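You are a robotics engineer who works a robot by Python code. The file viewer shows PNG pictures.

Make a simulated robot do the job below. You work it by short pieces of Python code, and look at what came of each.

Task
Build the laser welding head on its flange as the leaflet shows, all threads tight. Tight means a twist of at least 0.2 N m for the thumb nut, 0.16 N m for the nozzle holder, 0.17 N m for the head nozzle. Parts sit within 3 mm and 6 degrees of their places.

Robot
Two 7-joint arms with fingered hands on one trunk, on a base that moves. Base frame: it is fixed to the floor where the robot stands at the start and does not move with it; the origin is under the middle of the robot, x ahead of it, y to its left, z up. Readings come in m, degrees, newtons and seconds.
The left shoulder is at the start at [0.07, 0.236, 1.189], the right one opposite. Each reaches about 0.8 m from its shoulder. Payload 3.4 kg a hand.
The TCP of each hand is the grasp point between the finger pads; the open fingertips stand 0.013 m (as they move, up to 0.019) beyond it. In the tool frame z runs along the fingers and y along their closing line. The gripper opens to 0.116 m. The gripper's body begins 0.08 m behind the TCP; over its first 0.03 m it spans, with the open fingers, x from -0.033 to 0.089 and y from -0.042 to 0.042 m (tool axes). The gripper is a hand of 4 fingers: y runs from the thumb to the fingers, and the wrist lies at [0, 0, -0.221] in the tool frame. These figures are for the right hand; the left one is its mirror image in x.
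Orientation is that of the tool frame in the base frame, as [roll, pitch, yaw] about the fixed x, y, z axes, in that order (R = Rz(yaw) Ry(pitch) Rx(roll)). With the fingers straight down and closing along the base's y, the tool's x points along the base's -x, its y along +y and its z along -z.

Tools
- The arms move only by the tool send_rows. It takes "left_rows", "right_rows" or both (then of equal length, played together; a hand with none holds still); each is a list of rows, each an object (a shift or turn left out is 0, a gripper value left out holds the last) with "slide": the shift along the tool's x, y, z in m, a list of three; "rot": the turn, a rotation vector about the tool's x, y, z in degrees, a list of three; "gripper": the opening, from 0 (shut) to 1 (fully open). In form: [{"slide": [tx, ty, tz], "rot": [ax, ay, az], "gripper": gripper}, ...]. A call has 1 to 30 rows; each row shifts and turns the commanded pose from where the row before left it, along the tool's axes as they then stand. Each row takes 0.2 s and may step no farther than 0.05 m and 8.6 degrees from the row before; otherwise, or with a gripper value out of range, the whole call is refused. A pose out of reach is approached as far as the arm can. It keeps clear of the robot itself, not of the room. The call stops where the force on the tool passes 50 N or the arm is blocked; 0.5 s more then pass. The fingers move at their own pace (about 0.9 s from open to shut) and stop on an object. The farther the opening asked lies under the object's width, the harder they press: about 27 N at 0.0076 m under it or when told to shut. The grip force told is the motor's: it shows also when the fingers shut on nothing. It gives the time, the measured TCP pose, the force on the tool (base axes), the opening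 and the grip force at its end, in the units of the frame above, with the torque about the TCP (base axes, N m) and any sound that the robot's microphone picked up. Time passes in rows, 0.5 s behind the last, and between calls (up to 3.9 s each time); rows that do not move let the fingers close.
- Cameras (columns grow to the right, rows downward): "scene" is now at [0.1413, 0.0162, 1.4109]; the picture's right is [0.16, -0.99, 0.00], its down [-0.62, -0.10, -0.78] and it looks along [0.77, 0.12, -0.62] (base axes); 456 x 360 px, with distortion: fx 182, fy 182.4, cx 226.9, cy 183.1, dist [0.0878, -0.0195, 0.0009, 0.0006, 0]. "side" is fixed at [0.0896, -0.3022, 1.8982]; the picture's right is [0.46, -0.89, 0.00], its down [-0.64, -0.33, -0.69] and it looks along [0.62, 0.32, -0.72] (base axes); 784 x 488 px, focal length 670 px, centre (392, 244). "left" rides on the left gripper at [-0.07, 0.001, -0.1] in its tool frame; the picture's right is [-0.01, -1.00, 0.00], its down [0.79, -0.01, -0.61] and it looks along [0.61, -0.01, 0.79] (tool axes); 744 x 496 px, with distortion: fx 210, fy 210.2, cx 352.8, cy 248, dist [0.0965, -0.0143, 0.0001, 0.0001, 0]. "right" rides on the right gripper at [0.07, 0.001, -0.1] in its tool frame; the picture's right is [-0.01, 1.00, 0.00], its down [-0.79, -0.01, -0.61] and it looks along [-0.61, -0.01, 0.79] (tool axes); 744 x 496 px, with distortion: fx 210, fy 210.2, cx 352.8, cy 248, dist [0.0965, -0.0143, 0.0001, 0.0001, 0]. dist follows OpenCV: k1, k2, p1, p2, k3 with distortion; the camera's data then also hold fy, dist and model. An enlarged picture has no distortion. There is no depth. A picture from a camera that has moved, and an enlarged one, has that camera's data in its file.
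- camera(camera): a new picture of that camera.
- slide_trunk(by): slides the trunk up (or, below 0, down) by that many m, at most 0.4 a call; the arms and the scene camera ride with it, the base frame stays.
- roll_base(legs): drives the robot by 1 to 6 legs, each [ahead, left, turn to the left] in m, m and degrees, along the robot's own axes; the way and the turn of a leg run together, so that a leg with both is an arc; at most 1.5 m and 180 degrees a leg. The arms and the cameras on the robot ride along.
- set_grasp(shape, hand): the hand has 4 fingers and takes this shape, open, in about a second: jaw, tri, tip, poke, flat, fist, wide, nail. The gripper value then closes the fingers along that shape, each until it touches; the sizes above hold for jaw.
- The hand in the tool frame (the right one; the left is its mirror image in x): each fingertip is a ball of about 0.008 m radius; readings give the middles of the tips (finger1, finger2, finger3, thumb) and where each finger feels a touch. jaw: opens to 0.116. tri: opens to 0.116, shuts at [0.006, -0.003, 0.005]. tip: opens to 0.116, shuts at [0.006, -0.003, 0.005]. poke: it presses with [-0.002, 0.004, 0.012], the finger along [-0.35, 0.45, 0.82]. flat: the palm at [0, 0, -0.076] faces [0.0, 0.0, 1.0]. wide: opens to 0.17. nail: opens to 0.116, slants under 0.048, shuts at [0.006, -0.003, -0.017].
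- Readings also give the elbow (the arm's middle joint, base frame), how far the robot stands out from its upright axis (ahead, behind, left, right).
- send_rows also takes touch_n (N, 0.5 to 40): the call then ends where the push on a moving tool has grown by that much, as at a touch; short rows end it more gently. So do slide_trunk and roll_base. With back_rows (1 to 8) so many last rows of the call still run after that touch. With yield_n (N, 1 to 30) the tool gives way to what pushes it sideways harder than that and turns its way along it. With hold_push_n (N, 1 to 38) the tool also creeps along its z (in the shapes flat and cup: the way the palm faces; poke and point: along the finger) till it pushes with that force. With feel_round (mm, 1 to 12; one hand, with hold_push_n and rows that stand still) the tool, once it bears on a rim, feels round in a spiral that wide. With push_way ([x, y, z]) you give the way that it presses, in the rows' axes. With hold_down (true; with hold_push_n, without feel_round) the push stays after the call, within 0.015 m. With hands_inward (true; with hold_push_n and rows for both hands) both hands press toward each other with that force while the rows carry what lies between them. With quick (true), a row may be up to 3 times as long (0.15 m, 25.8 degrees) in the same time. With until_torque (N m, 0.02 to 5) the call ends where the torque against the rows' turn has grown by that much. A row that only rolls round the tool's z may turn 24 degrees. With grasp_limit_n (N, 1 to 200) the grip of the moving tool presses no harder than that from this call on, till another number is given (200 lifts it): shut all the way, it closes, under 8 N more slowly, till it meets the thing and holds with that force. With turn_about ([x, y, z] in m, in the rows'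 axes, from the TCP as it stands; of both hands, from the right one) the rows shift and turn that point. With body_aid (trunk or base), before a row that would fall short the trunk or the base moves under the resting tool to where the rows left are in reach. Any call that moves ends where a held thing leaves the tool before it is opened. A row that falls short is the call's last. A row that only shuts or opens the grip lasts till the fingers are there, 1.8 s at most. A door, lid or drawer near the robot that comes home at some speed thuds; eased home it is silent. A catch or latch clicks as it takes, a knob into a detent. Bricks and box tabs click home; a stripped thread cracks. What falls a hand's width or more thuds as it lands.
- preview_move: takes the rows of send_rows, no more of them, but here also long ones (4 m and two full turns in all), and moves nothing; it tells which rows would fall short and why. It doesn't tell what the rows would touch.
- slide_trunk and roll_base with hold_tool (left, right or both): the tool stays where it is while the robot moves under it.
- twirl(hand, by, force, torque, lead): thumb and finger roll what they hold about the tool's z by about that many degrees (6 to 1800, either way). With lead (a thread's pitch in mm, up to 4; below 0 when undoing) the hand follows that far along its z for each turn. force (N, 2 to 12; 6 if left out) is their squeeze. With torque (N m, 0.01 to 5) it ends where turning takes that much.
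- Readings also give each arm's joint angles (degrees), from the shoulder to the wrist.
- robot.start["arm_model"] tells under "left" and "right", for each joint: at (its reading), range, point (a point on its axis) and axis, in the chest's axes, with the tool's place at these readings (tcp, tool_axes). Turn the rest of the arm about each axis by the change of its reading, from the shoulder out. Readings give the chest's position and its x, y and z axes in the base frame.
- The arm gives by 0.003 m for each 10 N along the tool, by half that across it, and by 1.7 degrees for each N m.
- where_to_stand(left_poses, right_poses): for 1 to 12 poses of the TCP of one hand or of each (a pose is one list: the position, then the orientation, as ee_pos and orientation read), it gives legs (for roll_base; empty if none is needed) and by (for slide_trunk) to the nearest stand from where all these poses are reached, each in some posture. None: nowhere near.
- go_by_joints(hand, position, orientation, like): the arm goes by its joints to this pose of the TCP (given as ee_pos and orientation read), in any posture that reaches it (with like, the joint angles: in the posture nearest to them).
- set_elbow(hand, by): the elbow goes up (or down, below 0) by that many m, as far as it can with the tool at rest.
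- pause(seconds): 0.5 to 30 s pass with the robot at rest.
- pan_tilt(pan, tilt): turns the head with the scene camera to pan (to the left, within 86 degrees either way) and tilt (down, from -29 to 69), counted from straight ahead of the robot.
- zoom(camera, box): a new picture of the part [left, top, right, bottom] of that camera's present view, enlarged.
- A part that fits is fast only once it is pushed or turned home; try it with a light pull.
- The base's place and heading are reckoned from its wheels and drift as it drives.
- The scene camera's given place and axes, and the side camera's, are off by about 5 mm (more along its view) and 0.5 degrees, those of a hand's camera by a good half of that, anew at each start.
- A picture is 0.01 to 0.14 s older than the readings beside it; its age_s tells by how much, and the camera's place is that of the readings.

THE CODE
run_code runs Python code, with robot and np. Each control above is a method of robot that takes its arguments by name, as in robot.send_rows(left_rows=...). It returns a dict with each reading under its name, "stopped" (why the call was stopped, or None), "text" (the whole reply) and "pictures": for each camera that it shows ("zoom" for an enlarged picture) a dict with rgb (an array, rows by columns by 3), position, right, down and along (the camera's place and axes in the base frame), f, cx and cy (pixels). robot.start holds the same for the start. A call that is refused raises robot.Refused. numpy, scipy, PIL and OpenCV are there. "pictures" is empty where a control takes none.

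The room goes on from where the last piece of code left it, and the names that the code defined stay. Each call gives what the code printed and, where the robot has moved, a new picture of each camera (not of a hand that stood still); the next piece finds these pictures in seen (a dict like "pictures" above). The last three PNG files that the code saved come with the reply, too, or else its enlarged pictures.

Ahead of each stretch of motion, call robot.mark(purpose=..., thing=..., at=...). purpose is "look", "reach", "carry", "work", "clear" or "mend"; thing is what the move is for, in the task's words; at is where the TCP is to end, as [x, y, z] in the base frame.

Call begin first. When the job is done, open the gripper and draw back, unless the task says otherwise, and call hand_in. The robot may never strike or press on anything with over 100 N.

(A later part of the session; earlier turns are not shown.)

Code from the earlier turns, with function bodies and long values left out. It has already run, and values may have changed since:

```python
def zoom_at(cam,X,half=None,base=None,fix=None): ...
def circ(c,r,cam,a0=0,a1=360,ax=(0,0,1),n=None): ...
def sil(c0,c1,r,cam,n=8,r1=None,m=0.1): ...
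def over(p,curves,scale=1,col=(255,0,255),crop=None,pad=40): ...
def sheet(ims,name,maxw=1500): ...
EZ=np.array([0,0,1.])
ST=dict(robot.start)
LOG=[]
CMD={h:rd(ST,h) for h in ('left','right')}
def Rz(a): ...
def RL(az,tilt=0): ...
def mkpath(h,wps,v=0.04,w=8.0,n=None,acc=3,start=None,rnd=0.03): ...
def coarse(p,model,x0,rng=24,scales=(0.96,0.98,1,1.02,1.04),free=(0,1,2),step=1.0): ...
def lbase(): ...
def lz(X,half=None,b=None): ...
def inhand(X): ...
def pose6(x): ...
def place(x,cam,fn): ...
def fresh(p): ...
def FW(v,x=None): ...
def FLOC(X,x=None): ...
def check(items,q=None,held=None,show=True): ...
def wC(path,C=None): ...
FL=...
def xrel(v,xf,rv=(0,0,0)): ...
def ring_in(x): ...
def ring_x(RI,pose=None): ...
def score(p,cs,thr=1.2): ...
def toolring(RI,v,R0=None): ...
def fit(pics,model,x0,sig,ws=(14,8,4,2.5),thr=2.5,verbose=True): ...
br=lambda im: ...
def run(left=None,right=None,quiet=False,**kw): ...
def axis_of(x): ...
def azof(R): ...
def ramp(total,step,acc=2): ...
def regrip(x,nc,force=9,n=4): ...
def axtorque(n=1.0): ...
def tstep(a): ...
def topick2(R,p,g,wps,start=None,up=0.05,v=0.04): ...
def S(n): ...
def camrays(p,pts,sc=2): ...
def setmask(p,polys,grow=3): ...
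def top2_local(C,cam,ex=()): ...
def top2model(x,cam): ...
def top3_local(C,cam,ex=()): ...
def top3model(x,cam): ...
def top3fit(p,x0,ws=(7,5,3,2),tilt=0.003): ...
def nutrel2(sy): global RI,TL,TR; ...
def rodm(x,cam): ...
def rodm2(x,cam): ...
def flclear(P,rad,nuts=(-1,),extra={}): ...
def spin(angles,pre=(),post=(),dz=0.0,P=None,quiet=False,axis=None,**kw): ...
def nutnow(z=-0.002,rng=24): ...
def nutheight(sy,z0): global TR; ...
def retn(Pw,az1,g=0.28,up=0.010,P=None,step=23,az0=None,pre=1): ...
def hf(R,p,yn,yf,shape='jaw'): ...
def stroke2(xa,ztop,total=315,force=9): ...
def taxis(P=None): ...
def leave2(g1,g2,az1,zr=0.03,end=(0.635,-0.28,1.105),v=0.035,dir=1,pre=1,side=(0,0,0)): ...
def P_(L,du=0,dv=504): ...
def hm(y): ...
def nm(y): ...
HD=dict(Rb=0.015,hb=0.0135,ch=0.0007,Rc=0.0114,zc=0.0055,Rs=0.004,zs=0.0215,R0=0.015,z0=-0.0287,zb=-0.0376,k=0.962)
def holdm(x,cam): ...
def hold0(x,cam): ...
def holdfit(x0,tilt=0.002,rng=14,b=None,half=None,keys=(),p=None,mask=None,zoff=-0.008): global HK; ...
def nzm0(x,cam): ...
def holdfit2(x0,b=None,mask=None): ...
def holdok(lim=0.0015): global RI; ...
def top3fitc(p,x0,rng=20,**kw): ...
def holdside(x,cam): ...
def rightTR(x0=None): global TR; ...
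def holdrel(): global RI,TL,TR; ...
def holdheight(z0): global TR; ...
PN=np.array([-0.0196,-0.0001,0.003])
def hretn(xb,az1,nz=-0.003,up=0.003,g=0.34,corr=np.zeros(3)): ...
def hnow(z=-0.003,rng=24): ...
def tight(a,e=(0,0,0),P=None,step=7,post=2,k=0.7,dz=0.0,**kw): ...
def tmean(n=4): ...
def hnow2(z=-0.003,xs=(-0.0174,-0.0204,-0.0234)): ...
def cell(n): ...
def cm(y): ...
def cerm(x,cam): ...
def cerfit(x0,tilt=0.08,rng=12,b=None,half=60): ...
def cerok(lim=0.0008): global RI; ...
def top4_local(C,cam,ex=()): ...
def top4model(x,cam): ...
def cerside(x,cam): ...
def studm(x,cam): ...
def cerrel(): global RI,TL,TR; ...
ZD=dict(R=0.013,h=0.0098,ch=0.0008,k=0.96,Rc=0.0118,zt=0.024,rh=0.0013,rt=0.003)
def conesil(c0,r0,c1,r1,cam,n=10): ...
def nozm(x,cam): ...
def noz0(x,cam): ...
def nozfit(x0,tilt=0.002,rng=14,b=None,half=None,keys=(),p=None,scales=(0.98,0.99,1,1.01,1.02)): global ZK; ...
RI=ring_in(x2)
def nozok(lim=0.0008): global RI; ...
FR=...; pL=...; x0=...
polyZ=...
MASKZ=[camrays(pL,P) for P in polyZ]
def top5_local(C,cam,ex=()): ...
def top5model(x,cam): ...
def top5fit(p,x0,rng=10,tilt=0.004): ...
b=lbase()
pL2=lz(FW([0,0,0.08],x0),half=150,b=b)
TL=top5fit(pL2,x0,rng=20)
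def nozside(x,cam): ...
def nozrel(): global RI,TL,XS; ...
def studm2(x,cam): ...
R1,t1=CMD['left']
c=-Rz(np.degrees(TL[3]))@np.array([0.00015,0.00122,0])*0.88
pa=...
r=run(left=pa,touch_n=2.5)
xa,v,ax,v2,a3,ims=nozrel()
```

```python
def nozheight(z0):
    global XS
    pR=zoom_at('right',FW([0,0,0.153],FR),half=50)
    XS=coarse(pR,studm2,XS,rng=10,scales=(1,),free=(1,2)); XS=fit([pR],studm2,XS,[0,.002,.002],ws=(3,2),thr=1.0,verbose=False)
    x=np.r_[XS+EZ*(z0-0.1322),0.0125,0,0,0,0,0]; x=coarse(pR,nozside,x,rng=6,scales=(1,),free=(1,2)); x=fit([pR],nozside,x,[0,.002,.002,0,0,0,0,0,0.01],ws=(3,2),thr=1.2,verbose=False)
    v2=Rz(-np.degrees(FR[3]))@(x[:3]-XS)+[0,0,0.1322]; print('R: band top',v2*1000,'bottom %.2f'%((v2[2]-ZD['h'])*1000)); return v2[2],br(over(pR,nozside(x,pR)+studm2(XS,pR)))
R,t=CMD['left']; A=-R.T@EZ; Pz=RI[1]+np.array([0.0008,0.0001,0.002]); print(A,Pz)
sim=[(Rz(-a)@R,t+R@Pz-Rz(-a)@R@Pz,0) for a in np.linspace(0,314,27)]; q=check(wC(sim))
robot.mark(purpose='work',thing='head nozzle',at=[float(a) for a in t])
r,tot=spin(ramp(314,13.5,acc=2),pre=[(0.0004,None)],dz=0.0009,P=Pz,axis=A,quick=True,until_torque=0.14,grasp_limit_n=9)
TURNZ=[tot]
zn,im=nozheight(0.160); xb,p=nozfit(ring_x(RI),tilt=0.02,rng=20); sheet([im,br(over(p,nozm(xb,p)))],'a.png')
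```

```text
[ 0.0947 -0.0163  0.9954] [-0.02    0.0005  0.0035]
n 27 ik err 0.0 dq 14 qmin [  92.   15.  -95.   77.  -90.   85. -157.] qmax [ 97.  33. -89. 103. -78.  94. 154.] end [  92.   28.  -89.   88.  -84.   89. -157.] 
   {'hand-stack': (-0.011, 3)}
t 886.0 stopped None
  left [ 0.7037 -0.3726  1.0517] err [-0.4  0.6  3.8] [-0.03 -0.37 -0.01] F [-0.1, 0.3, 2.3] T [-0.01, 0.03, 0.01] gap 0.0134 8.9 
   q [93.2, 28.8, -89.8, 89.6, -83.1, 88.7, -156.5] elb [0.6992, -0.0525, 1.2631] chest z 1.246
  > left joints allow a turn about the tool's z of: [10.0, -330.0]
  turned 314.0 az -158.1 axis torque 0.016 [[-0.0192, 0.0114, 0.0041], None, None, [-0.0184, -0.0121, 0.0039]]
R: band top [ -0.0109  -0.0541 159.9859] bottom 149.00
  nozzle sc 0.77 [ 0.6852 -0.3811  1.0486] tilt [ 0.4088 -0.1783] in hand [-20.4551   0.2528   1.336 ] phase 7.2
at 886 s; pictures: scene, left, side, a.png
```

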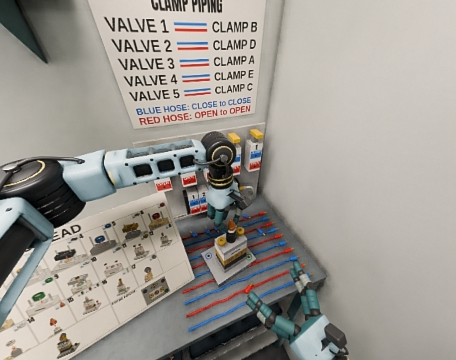

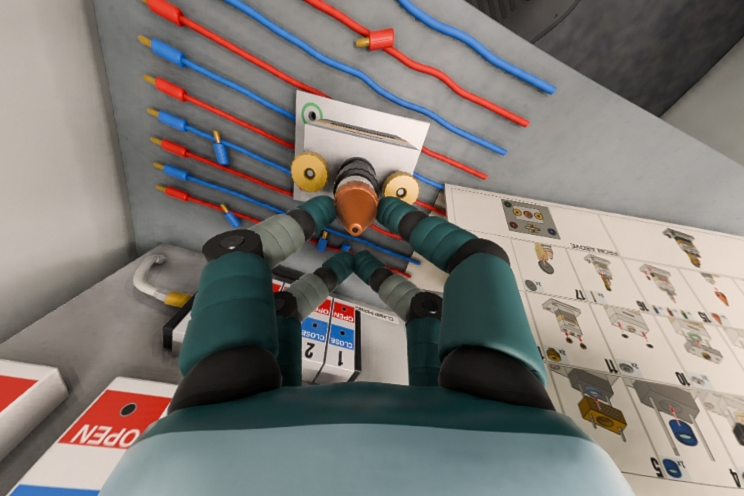

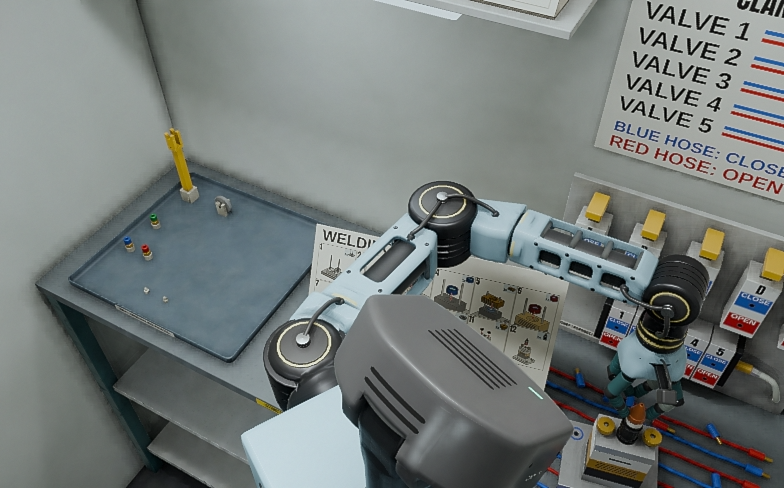

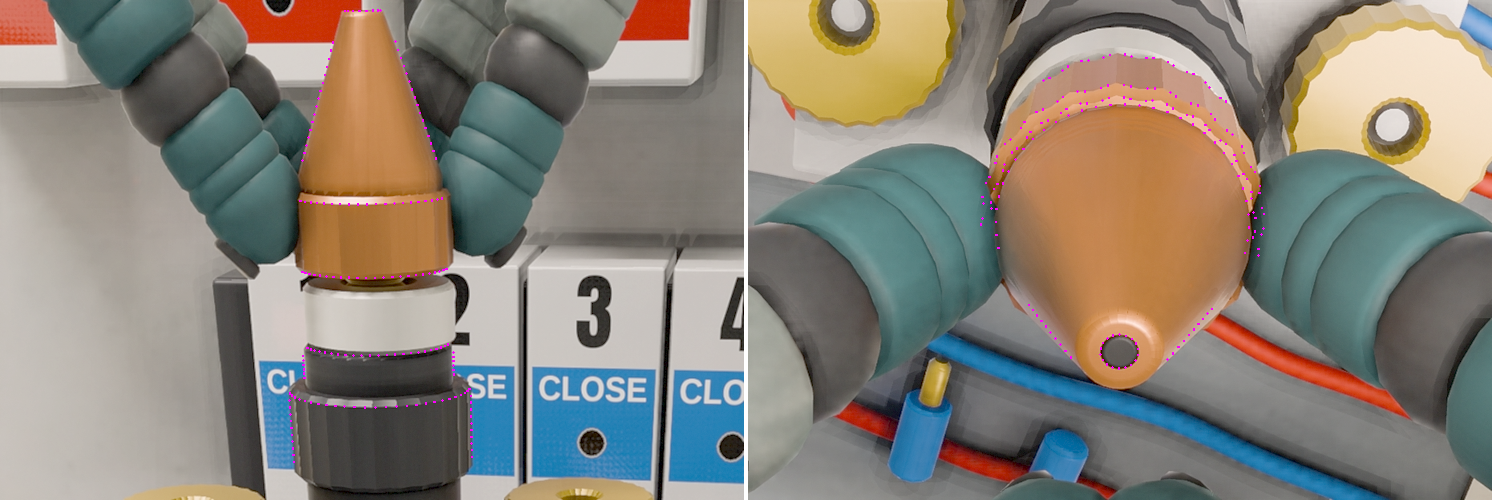

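```python
NZ2=np.array([-0.0204,-0.0002,-0.0015])
def znow(z=-0.0015,rng=24): return nozfit(np.r_[CMD['left'][1]+CMD['left'][0]@np.array([-0.0204,0,z]),0.0125,0,0,0,0,0],tilt=0.003,rng=rng)
ims=[]
for k in range(2):
    r=hretn(xb,160,nz=-0.0015,up=0.0,g=0.30)
    xa,p=znow()
    if r['stopped'] or np.linalg.norm(inhand(xa[:3])-NZ2)>0.004: print('check'); break
    regrip(xa,NZ2,force=9,n=5)
    r,tot=spin(ramp(320,13.5,acc=2),dz=0.0009,quick=True,until_torque=0.12); TURNZ.append(tot)
    zn,im=nozheight(zn-0.0009); xb,p=znow(); ims+=[br(over(p,nozm(xb,p))),im]
    if r['stopped'] or taxis()>0.07: break
print(TURNZ,sum(TURNZ)); sheet(ims,'a.png')
```

```text
nozzle sc 0.78 [ 0.6843 -0.3804  1.0487] tilt [0.1717 0.0696] in hand [-21.4091  -0.0564  -1.7495] phase 7.0
  regrip shift [-1.0091  0.1436 -0.2495]
t 899.2 stopped None
  left [ 0.7038 -0.3721  1.0507] err [0.1 2.1 4.4] [ 0.02 -0.63 -0.  ] F [1.5, -0.7, -0.7] T [0.05, -0.03, 0.01] gap 0.0128 4.5 
   q [93.9, 26.2, -90.9, 90.4, -87.2, 90.8, -155.1] elb [0.6965, -0.0658, 1.2652] chest z 1.2498
  > left joints allow a turn about the tool's z of: [10.0, -330.0]
  turned 320.0 az -160.0 axis torque -0.013 [[-0.0173, 0.0126, 0.0054], None, None, [-0.0195, -0.0116, 0.0054]]
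R: band top [ -0.0126  -0.0623 159.07  ] bottom 148.09
  nozzle sc 0.81 [ 0.6846 -0.3807  1.0469] tilt [ 0.3762 -0.2321] in hand [-20.1016  -0.425   -0.5784] phase 2.1
  nozzle sc 0.78 [ 0.6849 -0.3799  1.047 ] tilt [-0.0775  0.1032] in hand [-20.3431  -0.5629  -1.6278] phase 1.9
  regrip shift [ 0.0569 -0.3629 -0.1278]
t 912.0 stopped None
  left [ 0.7054 -0.3722  1.0474] err [1.4 1.5 2.8] [ 0.26 -0.12  0.1 ] F [0.0, -0.6, -0.2] T [-0.01, -0.03, 0.03] gap 0.0131 8.3 
   q [95.0, 26.1, -91.9, 89.9, -85.8, 90.6, -155.5] elb [0.6996, -0.0669, 1.267] chest z 1.2451
  > left joints allow a turn about the tool's z of: [10.0, -330.0]
  turned 320.0 az -160.0 axis torque 0.019 [[-0.0194, 0.0122, 0.0038], None, None, [-0.0186, -0.0118, 0.0047]]
R: band top [ -0.0125  -0.0619 158.2178] bottom 147.24
  nozzle sc 0.83 [ 0.6847 -0.3807  1.0464] tilt [0.0269 0.0834] in hand [-20.506   -0.1094  -1.813 ] phase 7.3
[np.float64(314.0), np.float64(320.00000000000006), np.float64(320.00000000000006)] 954.0
at 912 s; pictures: scene, left, side, a.png
```

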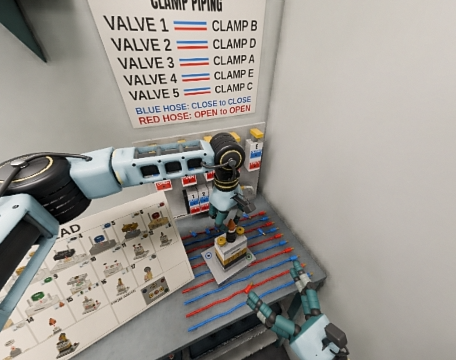

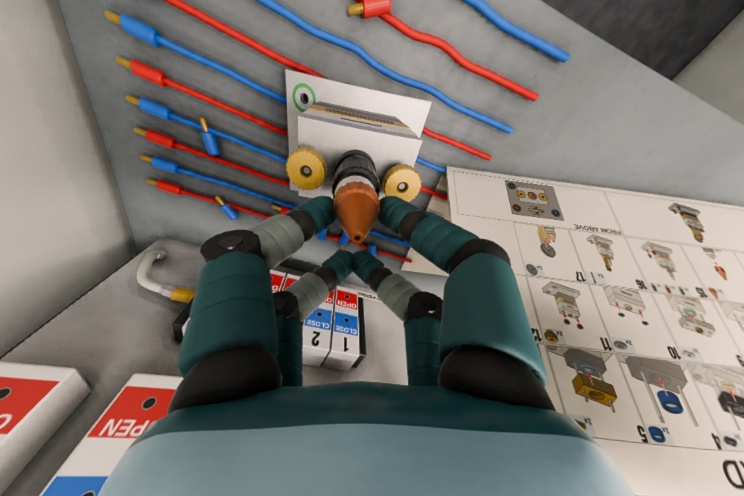

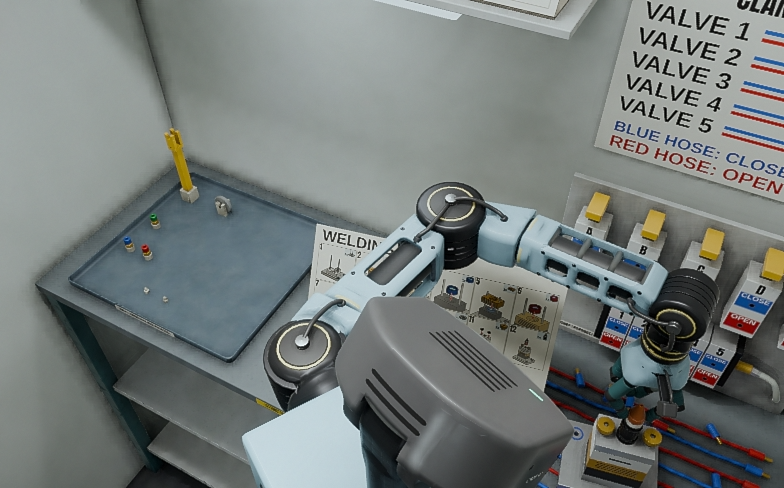

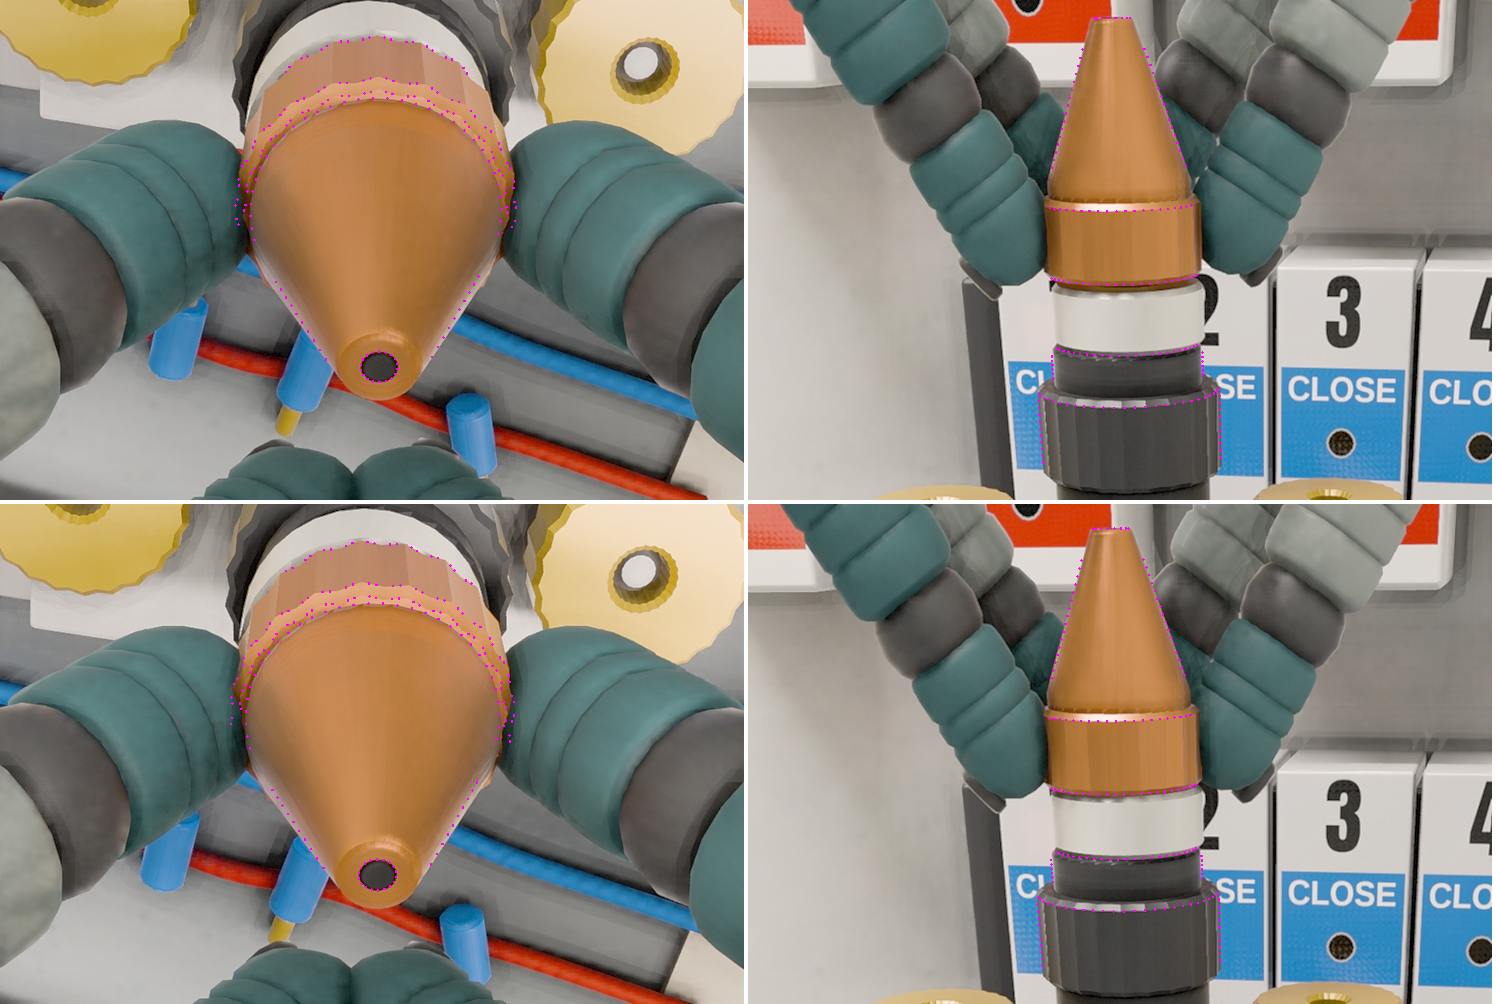

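```python
r=hretn(xb,160,nz=-0.0017,up=0.0,g=0.30)
xa,p=znow(); ims=[]
regrip(xa,NZ2,force=15,n=5); print(ST['left_gripper_force'])
r,tot=spin(ramp(118,13,acc=2),dz=0.0003,quick=True,until_torque=0.12); TURNZ.append(tot)
xb,p=znow(); ims.append(br(over(p,nozm(xb,p))))
for k in range(4):
    if r['stopped'] or taxis()>0.13: break
    r=tight(14,step=7,post=0); TURNZ.append(14); x2,p=znow(); print('   nozzle turned %.1f'%((np.degrees(xb[9]-x2[9])+1.5)%18-1.5)); xb=x2
zn,im=nozheight(0.158); ims+=[br(over(p,nozm(xb,p))),im]
print(TURNZ,sum(TURNZ)); sheet(ims,'a.png')
```

```text
nozzle sc 0.81 [ 0.6859 -0.3808  1.0458] tilt [ 0.0953 -0.0066] in hand [-19.2272   0.0472  -1.1394] phase 7.2
  regrip shift [1.1728 0.2472 0.3606]
11.7
t 922.1 stopped None
  left [ 0.6712 -0.3939  1.0471] err [-0.5  0.2  3. ] [ 0.48 -0.24  0.5 ] F [-0.2, -1.3, -0.6] T [-0.03, 0.03, 0.07] gap 0.0141 14.6 
   q [99.6, 21.3, -97.4, 90.7, -81.3, 86.5, 51.8] elb [0.6871, -0.0855, 1.2884] chest z 1.2447
  > left joints allow a turn about the tool's z of: [220.0, -120.0]
  turned 118.0 az 42.0 axis torque 0.086 [[-0.0194, 0.0124, 0.0044], None, None, [-0.0187, -0.0113, 0.0042]]
  nozzle sc 0.75 [ 0.6856 -0.3814  1.0449] tilt [0.0128 0.5319] in hand [-18.8504   0.1907  -0.861 ] phase 11.6
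  az 28 F [0.1, -0.8, 0.4] T [-0.01, 0.0, 0.14] axis 0.147 grip 14.8 [[-0.0196, 0.0125, 0.0041], None, None, [-0.0187, -0.012, 0.0041]] []
  nozzle sc 0.75 [ 0.6855 -0.3812  1.0452] tilt [0.0794 0.6487] in hand [-18.7845   0.2303  -1.095 ] phase 17.7
   nozzle turned 11.9
R: band top [ -0.0304  -0.1505 157.1697] bottom 146.19
[np.float64(314.0), np.float64(320.00000000000006), np.float64(320.00000000000006), np.float64(117.99999999999999), 14] 1086.0
at 923 s; pictures: scene, left, side, a.png
```

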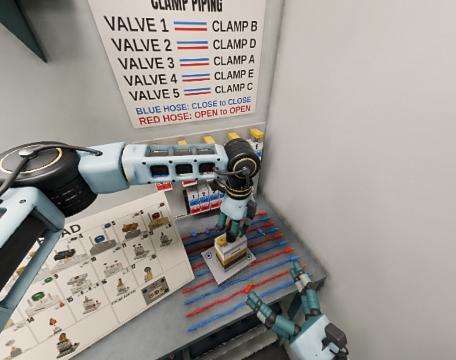

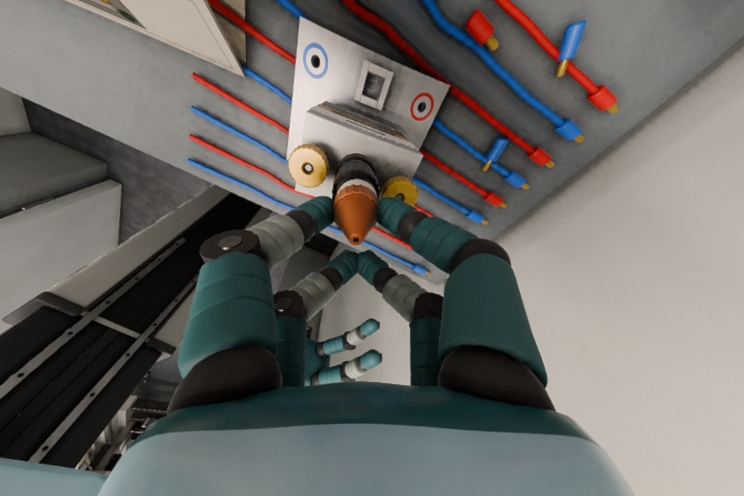

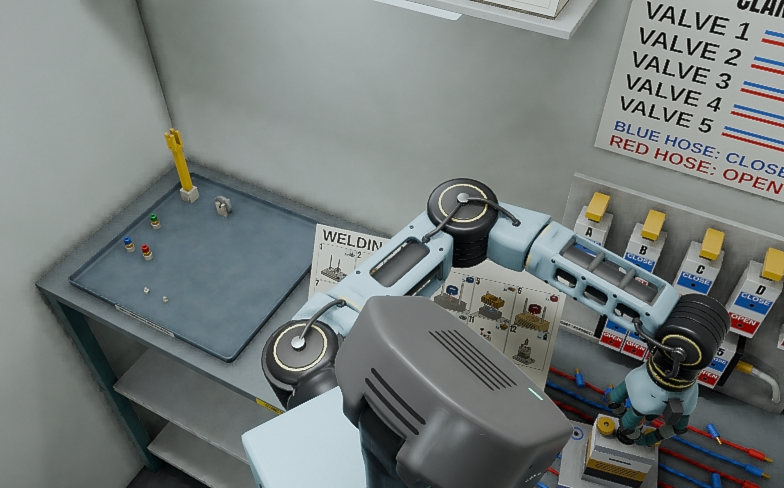

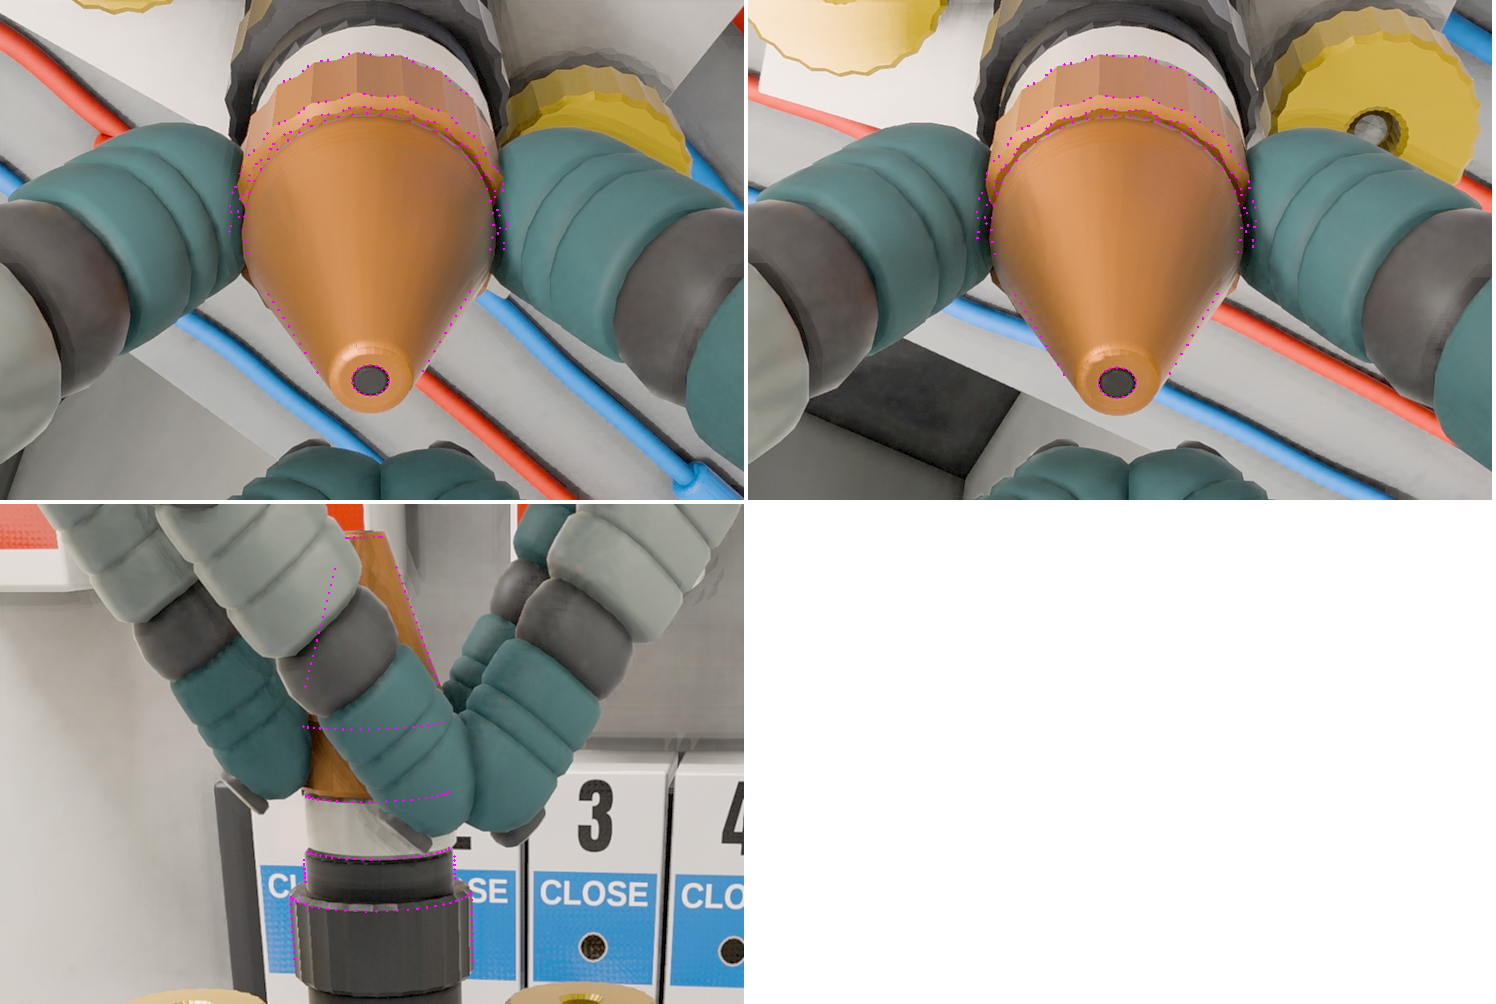

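```python
ims=[]
for k in range(4):
    r=tight(12,step=6,post=0,grasp_limit_n=18); TURNZ.append(12); x2,p=znow(); print('   nozzle turned %.1f'%((np.degrees(xb[9]-x2[9])+1.5)%18-1.5)); xb=x2; ims.append(br(over(p,nozm(xb,p))))
    if np.linalg.norm(ST['left_force'])>8: break
    if taxis()>0.2 and tmean(2)>0.215: break
sheet(ims,'a.png')
```

```text
az 16 F [-0.4, -0.8, -0.2] T [0.0, 0.02, 0.17] axis 0.176 grip 18.0 [[-0.0191, 0.0123, 0.0046], None, None, [-0.0183, -0.0119, 0.0035]] []
  nozzle sc 0.75 [ 0.6852 -0.3814  1.045 ] tilt [0.3215 0.3554] in hand [-18.4276  -0.1128  -0.9273] phase 9.5
   nozzle turned 8.2
  az 4 F [0.6, 0.9, 0.8] T [0.03, 0.05, 0.21] axis 0.215 grip 18.0 [[-0.0192, 0.0122, 0.0037], None, None, [-0.0189, -0.012, 0.0043]] []
  nozzle sc 0.79 [ 0.6851 -0.3813  1.045 ] tilt [0.3224 0.3943] in hand [-18.3538  -0.2231  -0.9595] phase 0.0
   nozzle turned 9.5
  torque mean 0.183 [0.215 0.176 0.157]
  az -8 F [2.7, 0.3, 1.1] T [-0.02, -0.01, 0.07] axis 0.058 grip 17.8 [[-0.0174, 0.0116, 0.004], None, None, [-0.0182, -0.0121, 0.0036]] []
  nozzle sc 0.29 [ 0.6871 -0.3813  1.0476] tilt [ 0.0529 -0.1851] in hand [-20.386   -0.2374  -3.5061] phase 10.3
   nozzle turned 7.7
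  az -20 F [6.2, -2.6, 0.4] T [-0.01, -0.01, 0.17] axis 0.161 grip 17.8 [[-0.0175, 0.0113, 0.0041], None, None, [-0.0177, -0.0134, 0.0043]] []
  nozzle sc 0.30 [ 0.6861 -0.3819  1.048 ] tilt [-0.0386  0.113 ] in hand [-19.6628  -0.9322  -3.9002] phase 15.7
   nozzle turned 12.6
at 928 s; pictures: scene, left, side, a.png
```

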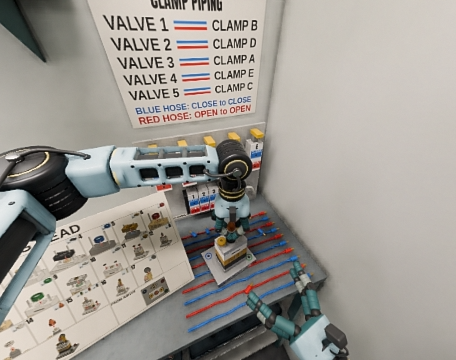

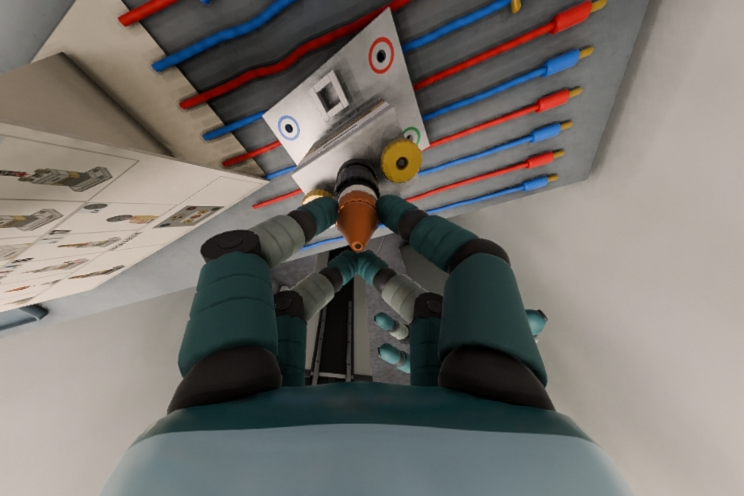

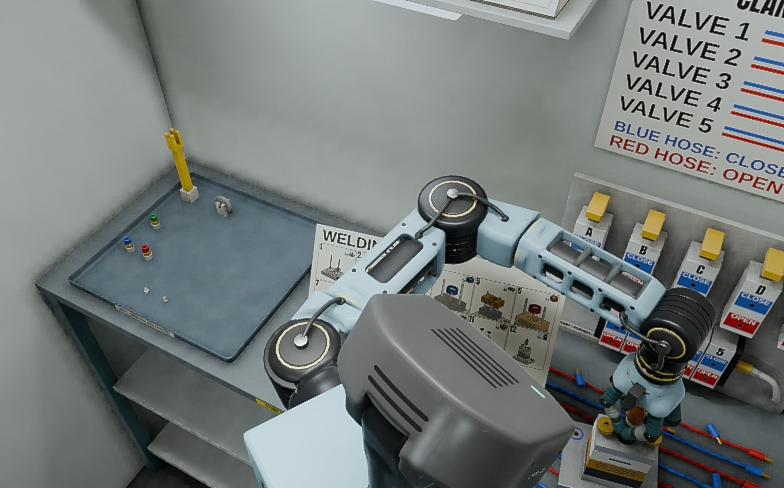

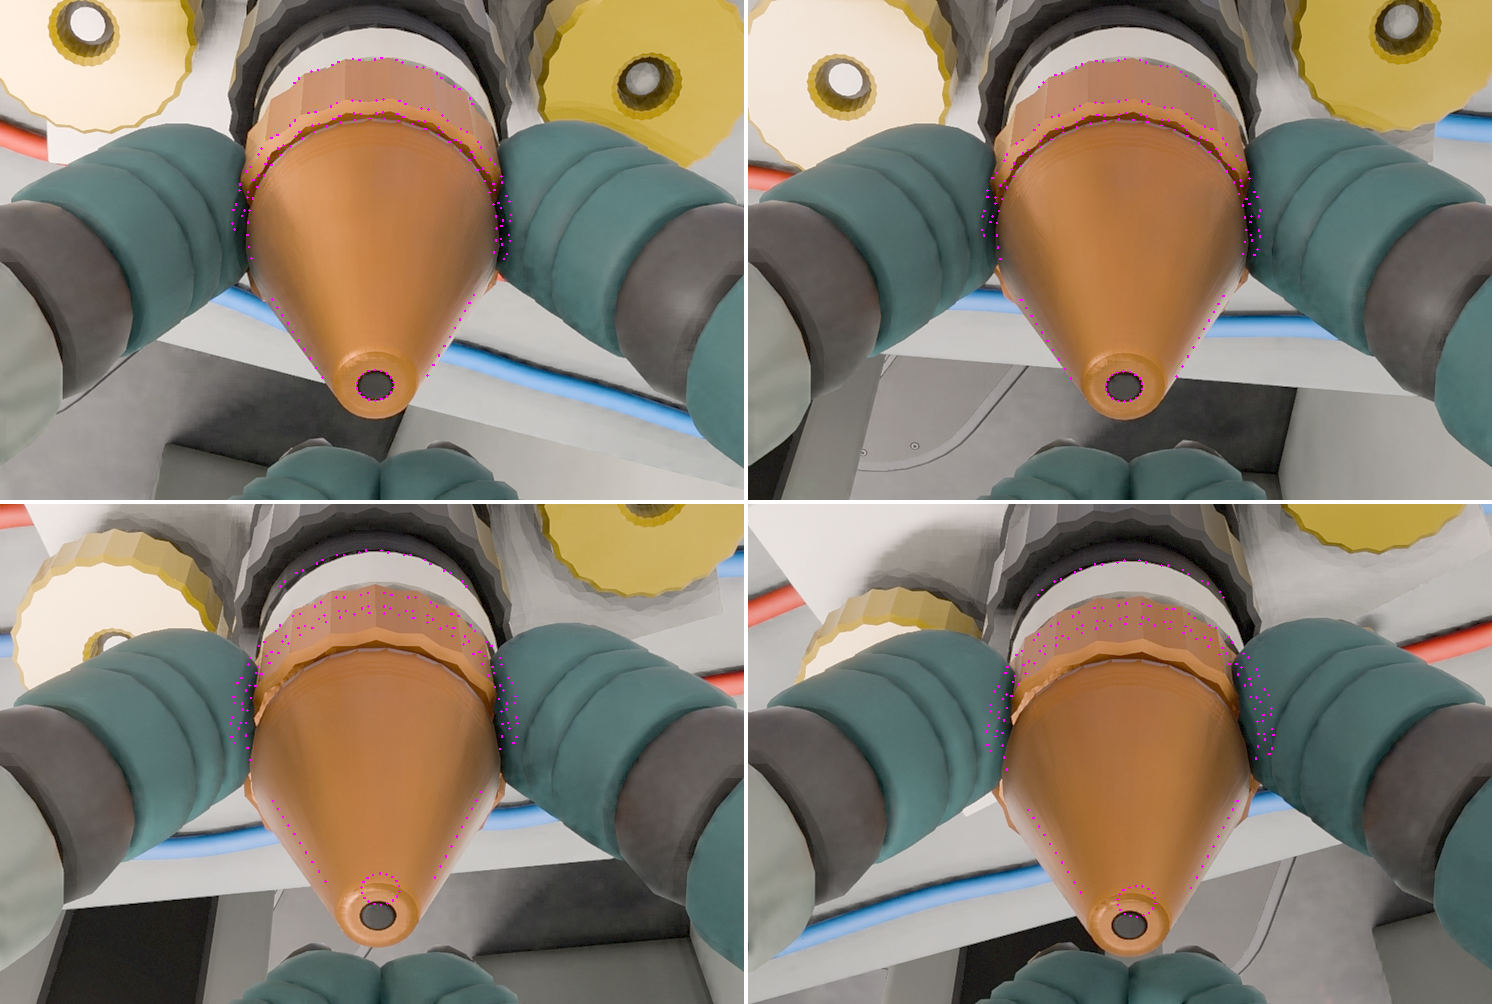

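```python
def znow2(z=-0.0012,xs=(-0.0155,-0.018,-0.0204,-0.023,-0.0255)):
    b=lbase(); R,t=CMD['left']; p=lz(t+R@np.array([-0.0204,0,z-0.003]),half=72,b=b); best=None
    for x_ in xs:
        x=np.r_[t+R@np.array([x_,0,z]),0.0125,0,0,0,0,0,0]; x=coarse(p,noz0,x,rng=12,scales=(0.99,1,1.01)); x=fit([p],noz0,x,[.004,.004,.004,0,0,0,0,0.003,0.003,0],ws=(4,3),verbose=False,thr=1.2); sc=score(p,noz0(x,p),thr=0.8)
        if best is None or sc>best[0]: best=(sc,x)
    return nozfit(best[1],tilt=0.004,rng=0,p=p)
xb,p=znow2(); print([(l['time'],ln) for l in LOG[-30:] for ln in l['text'].split('\n') if 'heard' in ln])
br(over(p,nozm(xb,p),scale=1.5)).save('a.png')
```

```text
nozzle sc 0.71 [ 0.682  -0.3801  1.045 ] tilt [0.2212 0.225 ] in hand [-15.1996  -0.6513  -0.9009] phase 10.4
[]
at 928 s; pictures: a.png
```

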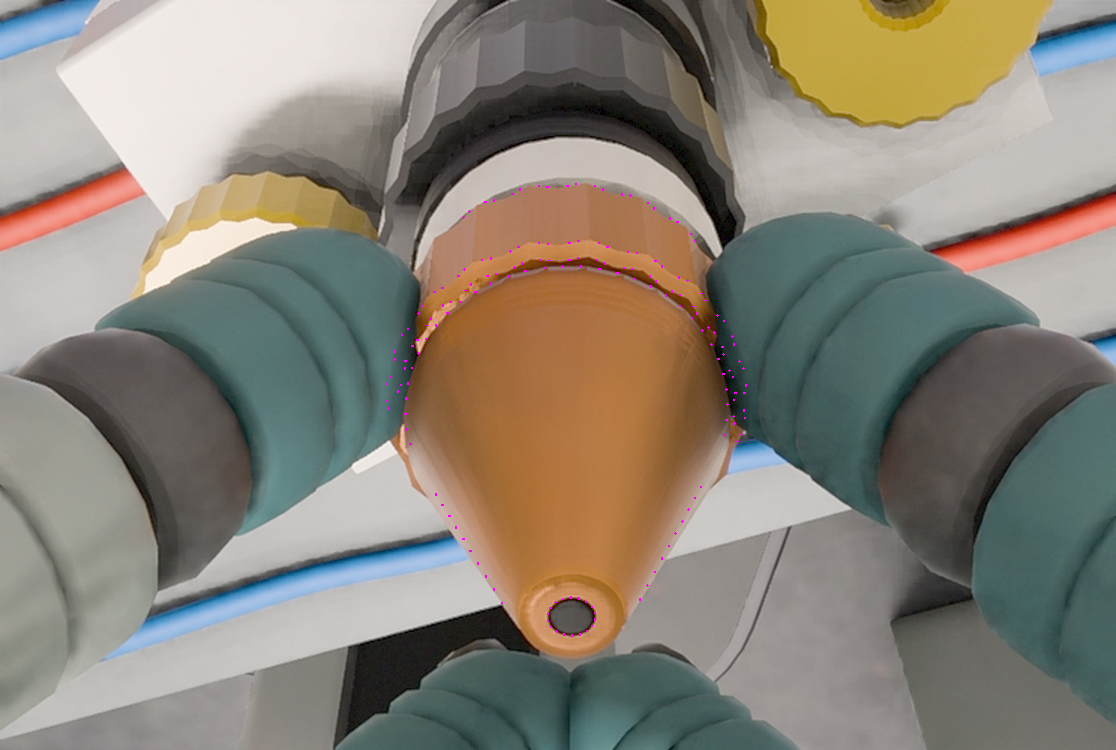

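```python
R,t=CMD['left']
r=run(left=[(R,t,0.29),(Rz(8)@R,t+R@PN-Rz(8)@R@PN+R@np.array([0.0007,0,0.0003]),0.29),(Rz(16)@R,t+R@PN-Rz(16)@R@PN+R@np.array([0.0013,0,0.0006]),0.29)])
x1,p=znow2(); br(over(p,nozm(x1,p))).save('a.png')
```

```text
t 931.2 stopped None
  left [ 0.6661 -0.3788  1.0468] err [0.5 0.4 3.3] [ 0.29 -0.22  0.1 ] F [-0.2, -0.5, 0.0] T [0.04, -0.02, -0.01] gap 0.0329 0.0 
   q [97.7, 24.6, -94.7, 95.5, -83.5, 88.0, 7.3] elb [0.6914, -0.0754, 1.2792] chest z 1.2443
  > left joints allow a turn about the tool's z of: [180.0, -190.0]
  nozzle sc 0.85 [ 0.6849 -0.381   1.0445] tilt [0.2211 0.3758] in hand [-19.4137  -0.4722  -0.967 ] phase 11.3
at 931 s; pictures: scene, left, side, a.png
```

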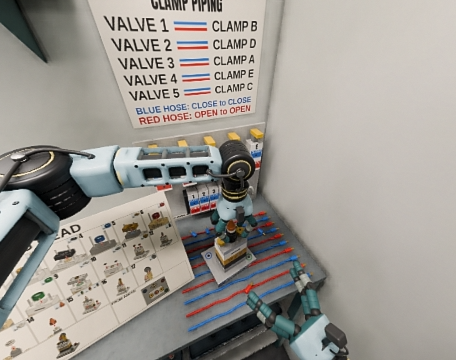

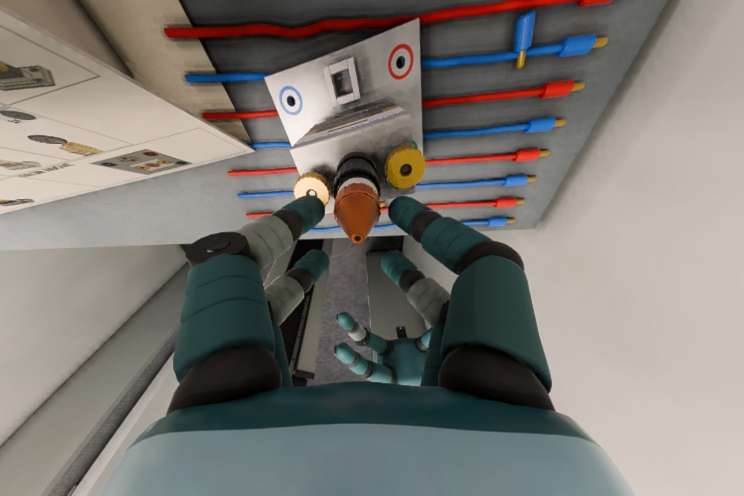

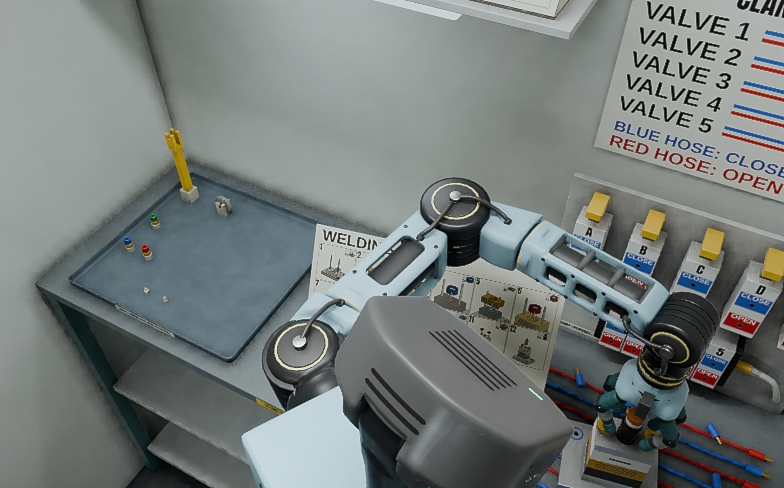

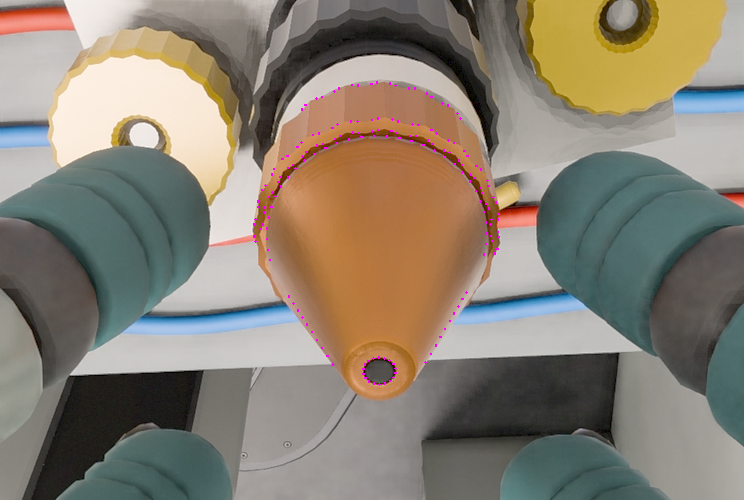

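```python
R,t=CMD['left']
r=run(left=[(R,t+R@np.array([0.0006,-0.0002,0.0002]),0.0)]*6,grasp_limit_n=24,quiet=True); print(r['left_gripper_force'],r['left_force'])
ims=[]; xb=x1
for a in (10,5,5):
    r=tight(a,step=5,post=0); TURNZ.append(a); ta=tmean(2)
    x2,p=znow2(); print('   nozzle turned %.1f'%((np.degrees(xb[9]-x2[9])+1.5)%18-1.5)); xb=x2; ims.append(br(over(p,nozm(xb,p))))
    if ta>0.215 or np.linalg.norm(ST['left_force'])>8: break
sheet(ims,'a.png')
```

```text
10.8 [-1.5, -0.7, 0.0]
  az -14 F [-3.4, -0.3, -0.2] T [0.02, 0.06, 0.14] axis 0.156 grip 24.1 [[-0.0196, 0.0133, 0.0042], None, None, [-0.0195, -0.0117, 0.0043]] []
  torque mean 0.128 [0.156 0.103 0.124]
  nozzle sc 0.79 [ 0.6868 -0.3801  1.0456] tilt [0.6629 0.3599] in hand [-21.6203   1.096   -2.2683] phase 10.2
   nozzle turned 1.1
  az -19 F [-4.5, -0.5, 0.6] T [0.0, 0.09, 0.11] axis 0.143 grip 23.8 [[-0.0195, 0.0129, 0.0033], None, None, [-0.0201, -0.0108, 0.0042]] []
  torque mean 0.141 [0.143 0.137 0.143]
  nozzle sc 0.83 [ 0.6874 -0.3807  1.0456] tilt [0.3967 0.4799] in hand [-22.2822   0.9626  -2.3238] phase 8.4
   nozzle turned 1.8
  az -24 F [-3.1, -1.7, 0.2] T [0.03, 0.02, 0.1] axis 0.159 grip 23.7 [[-0.0194, 0.0132, 0.0038], None, None, [-0.0189, -0.0106, 0.0034]] []
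  torque mean 0.149 [0.159 0.162 0.125]
  nozzle sc 0.78 [ 0.6862 -0.3806  1.0454] tilt [0.5699 0.4873] in hand [-21.0943   0.7295  -2.1317] phase 7.9
   nozzle turned 0.6
at 940 s; pictures: scene, left, side, a.png
```

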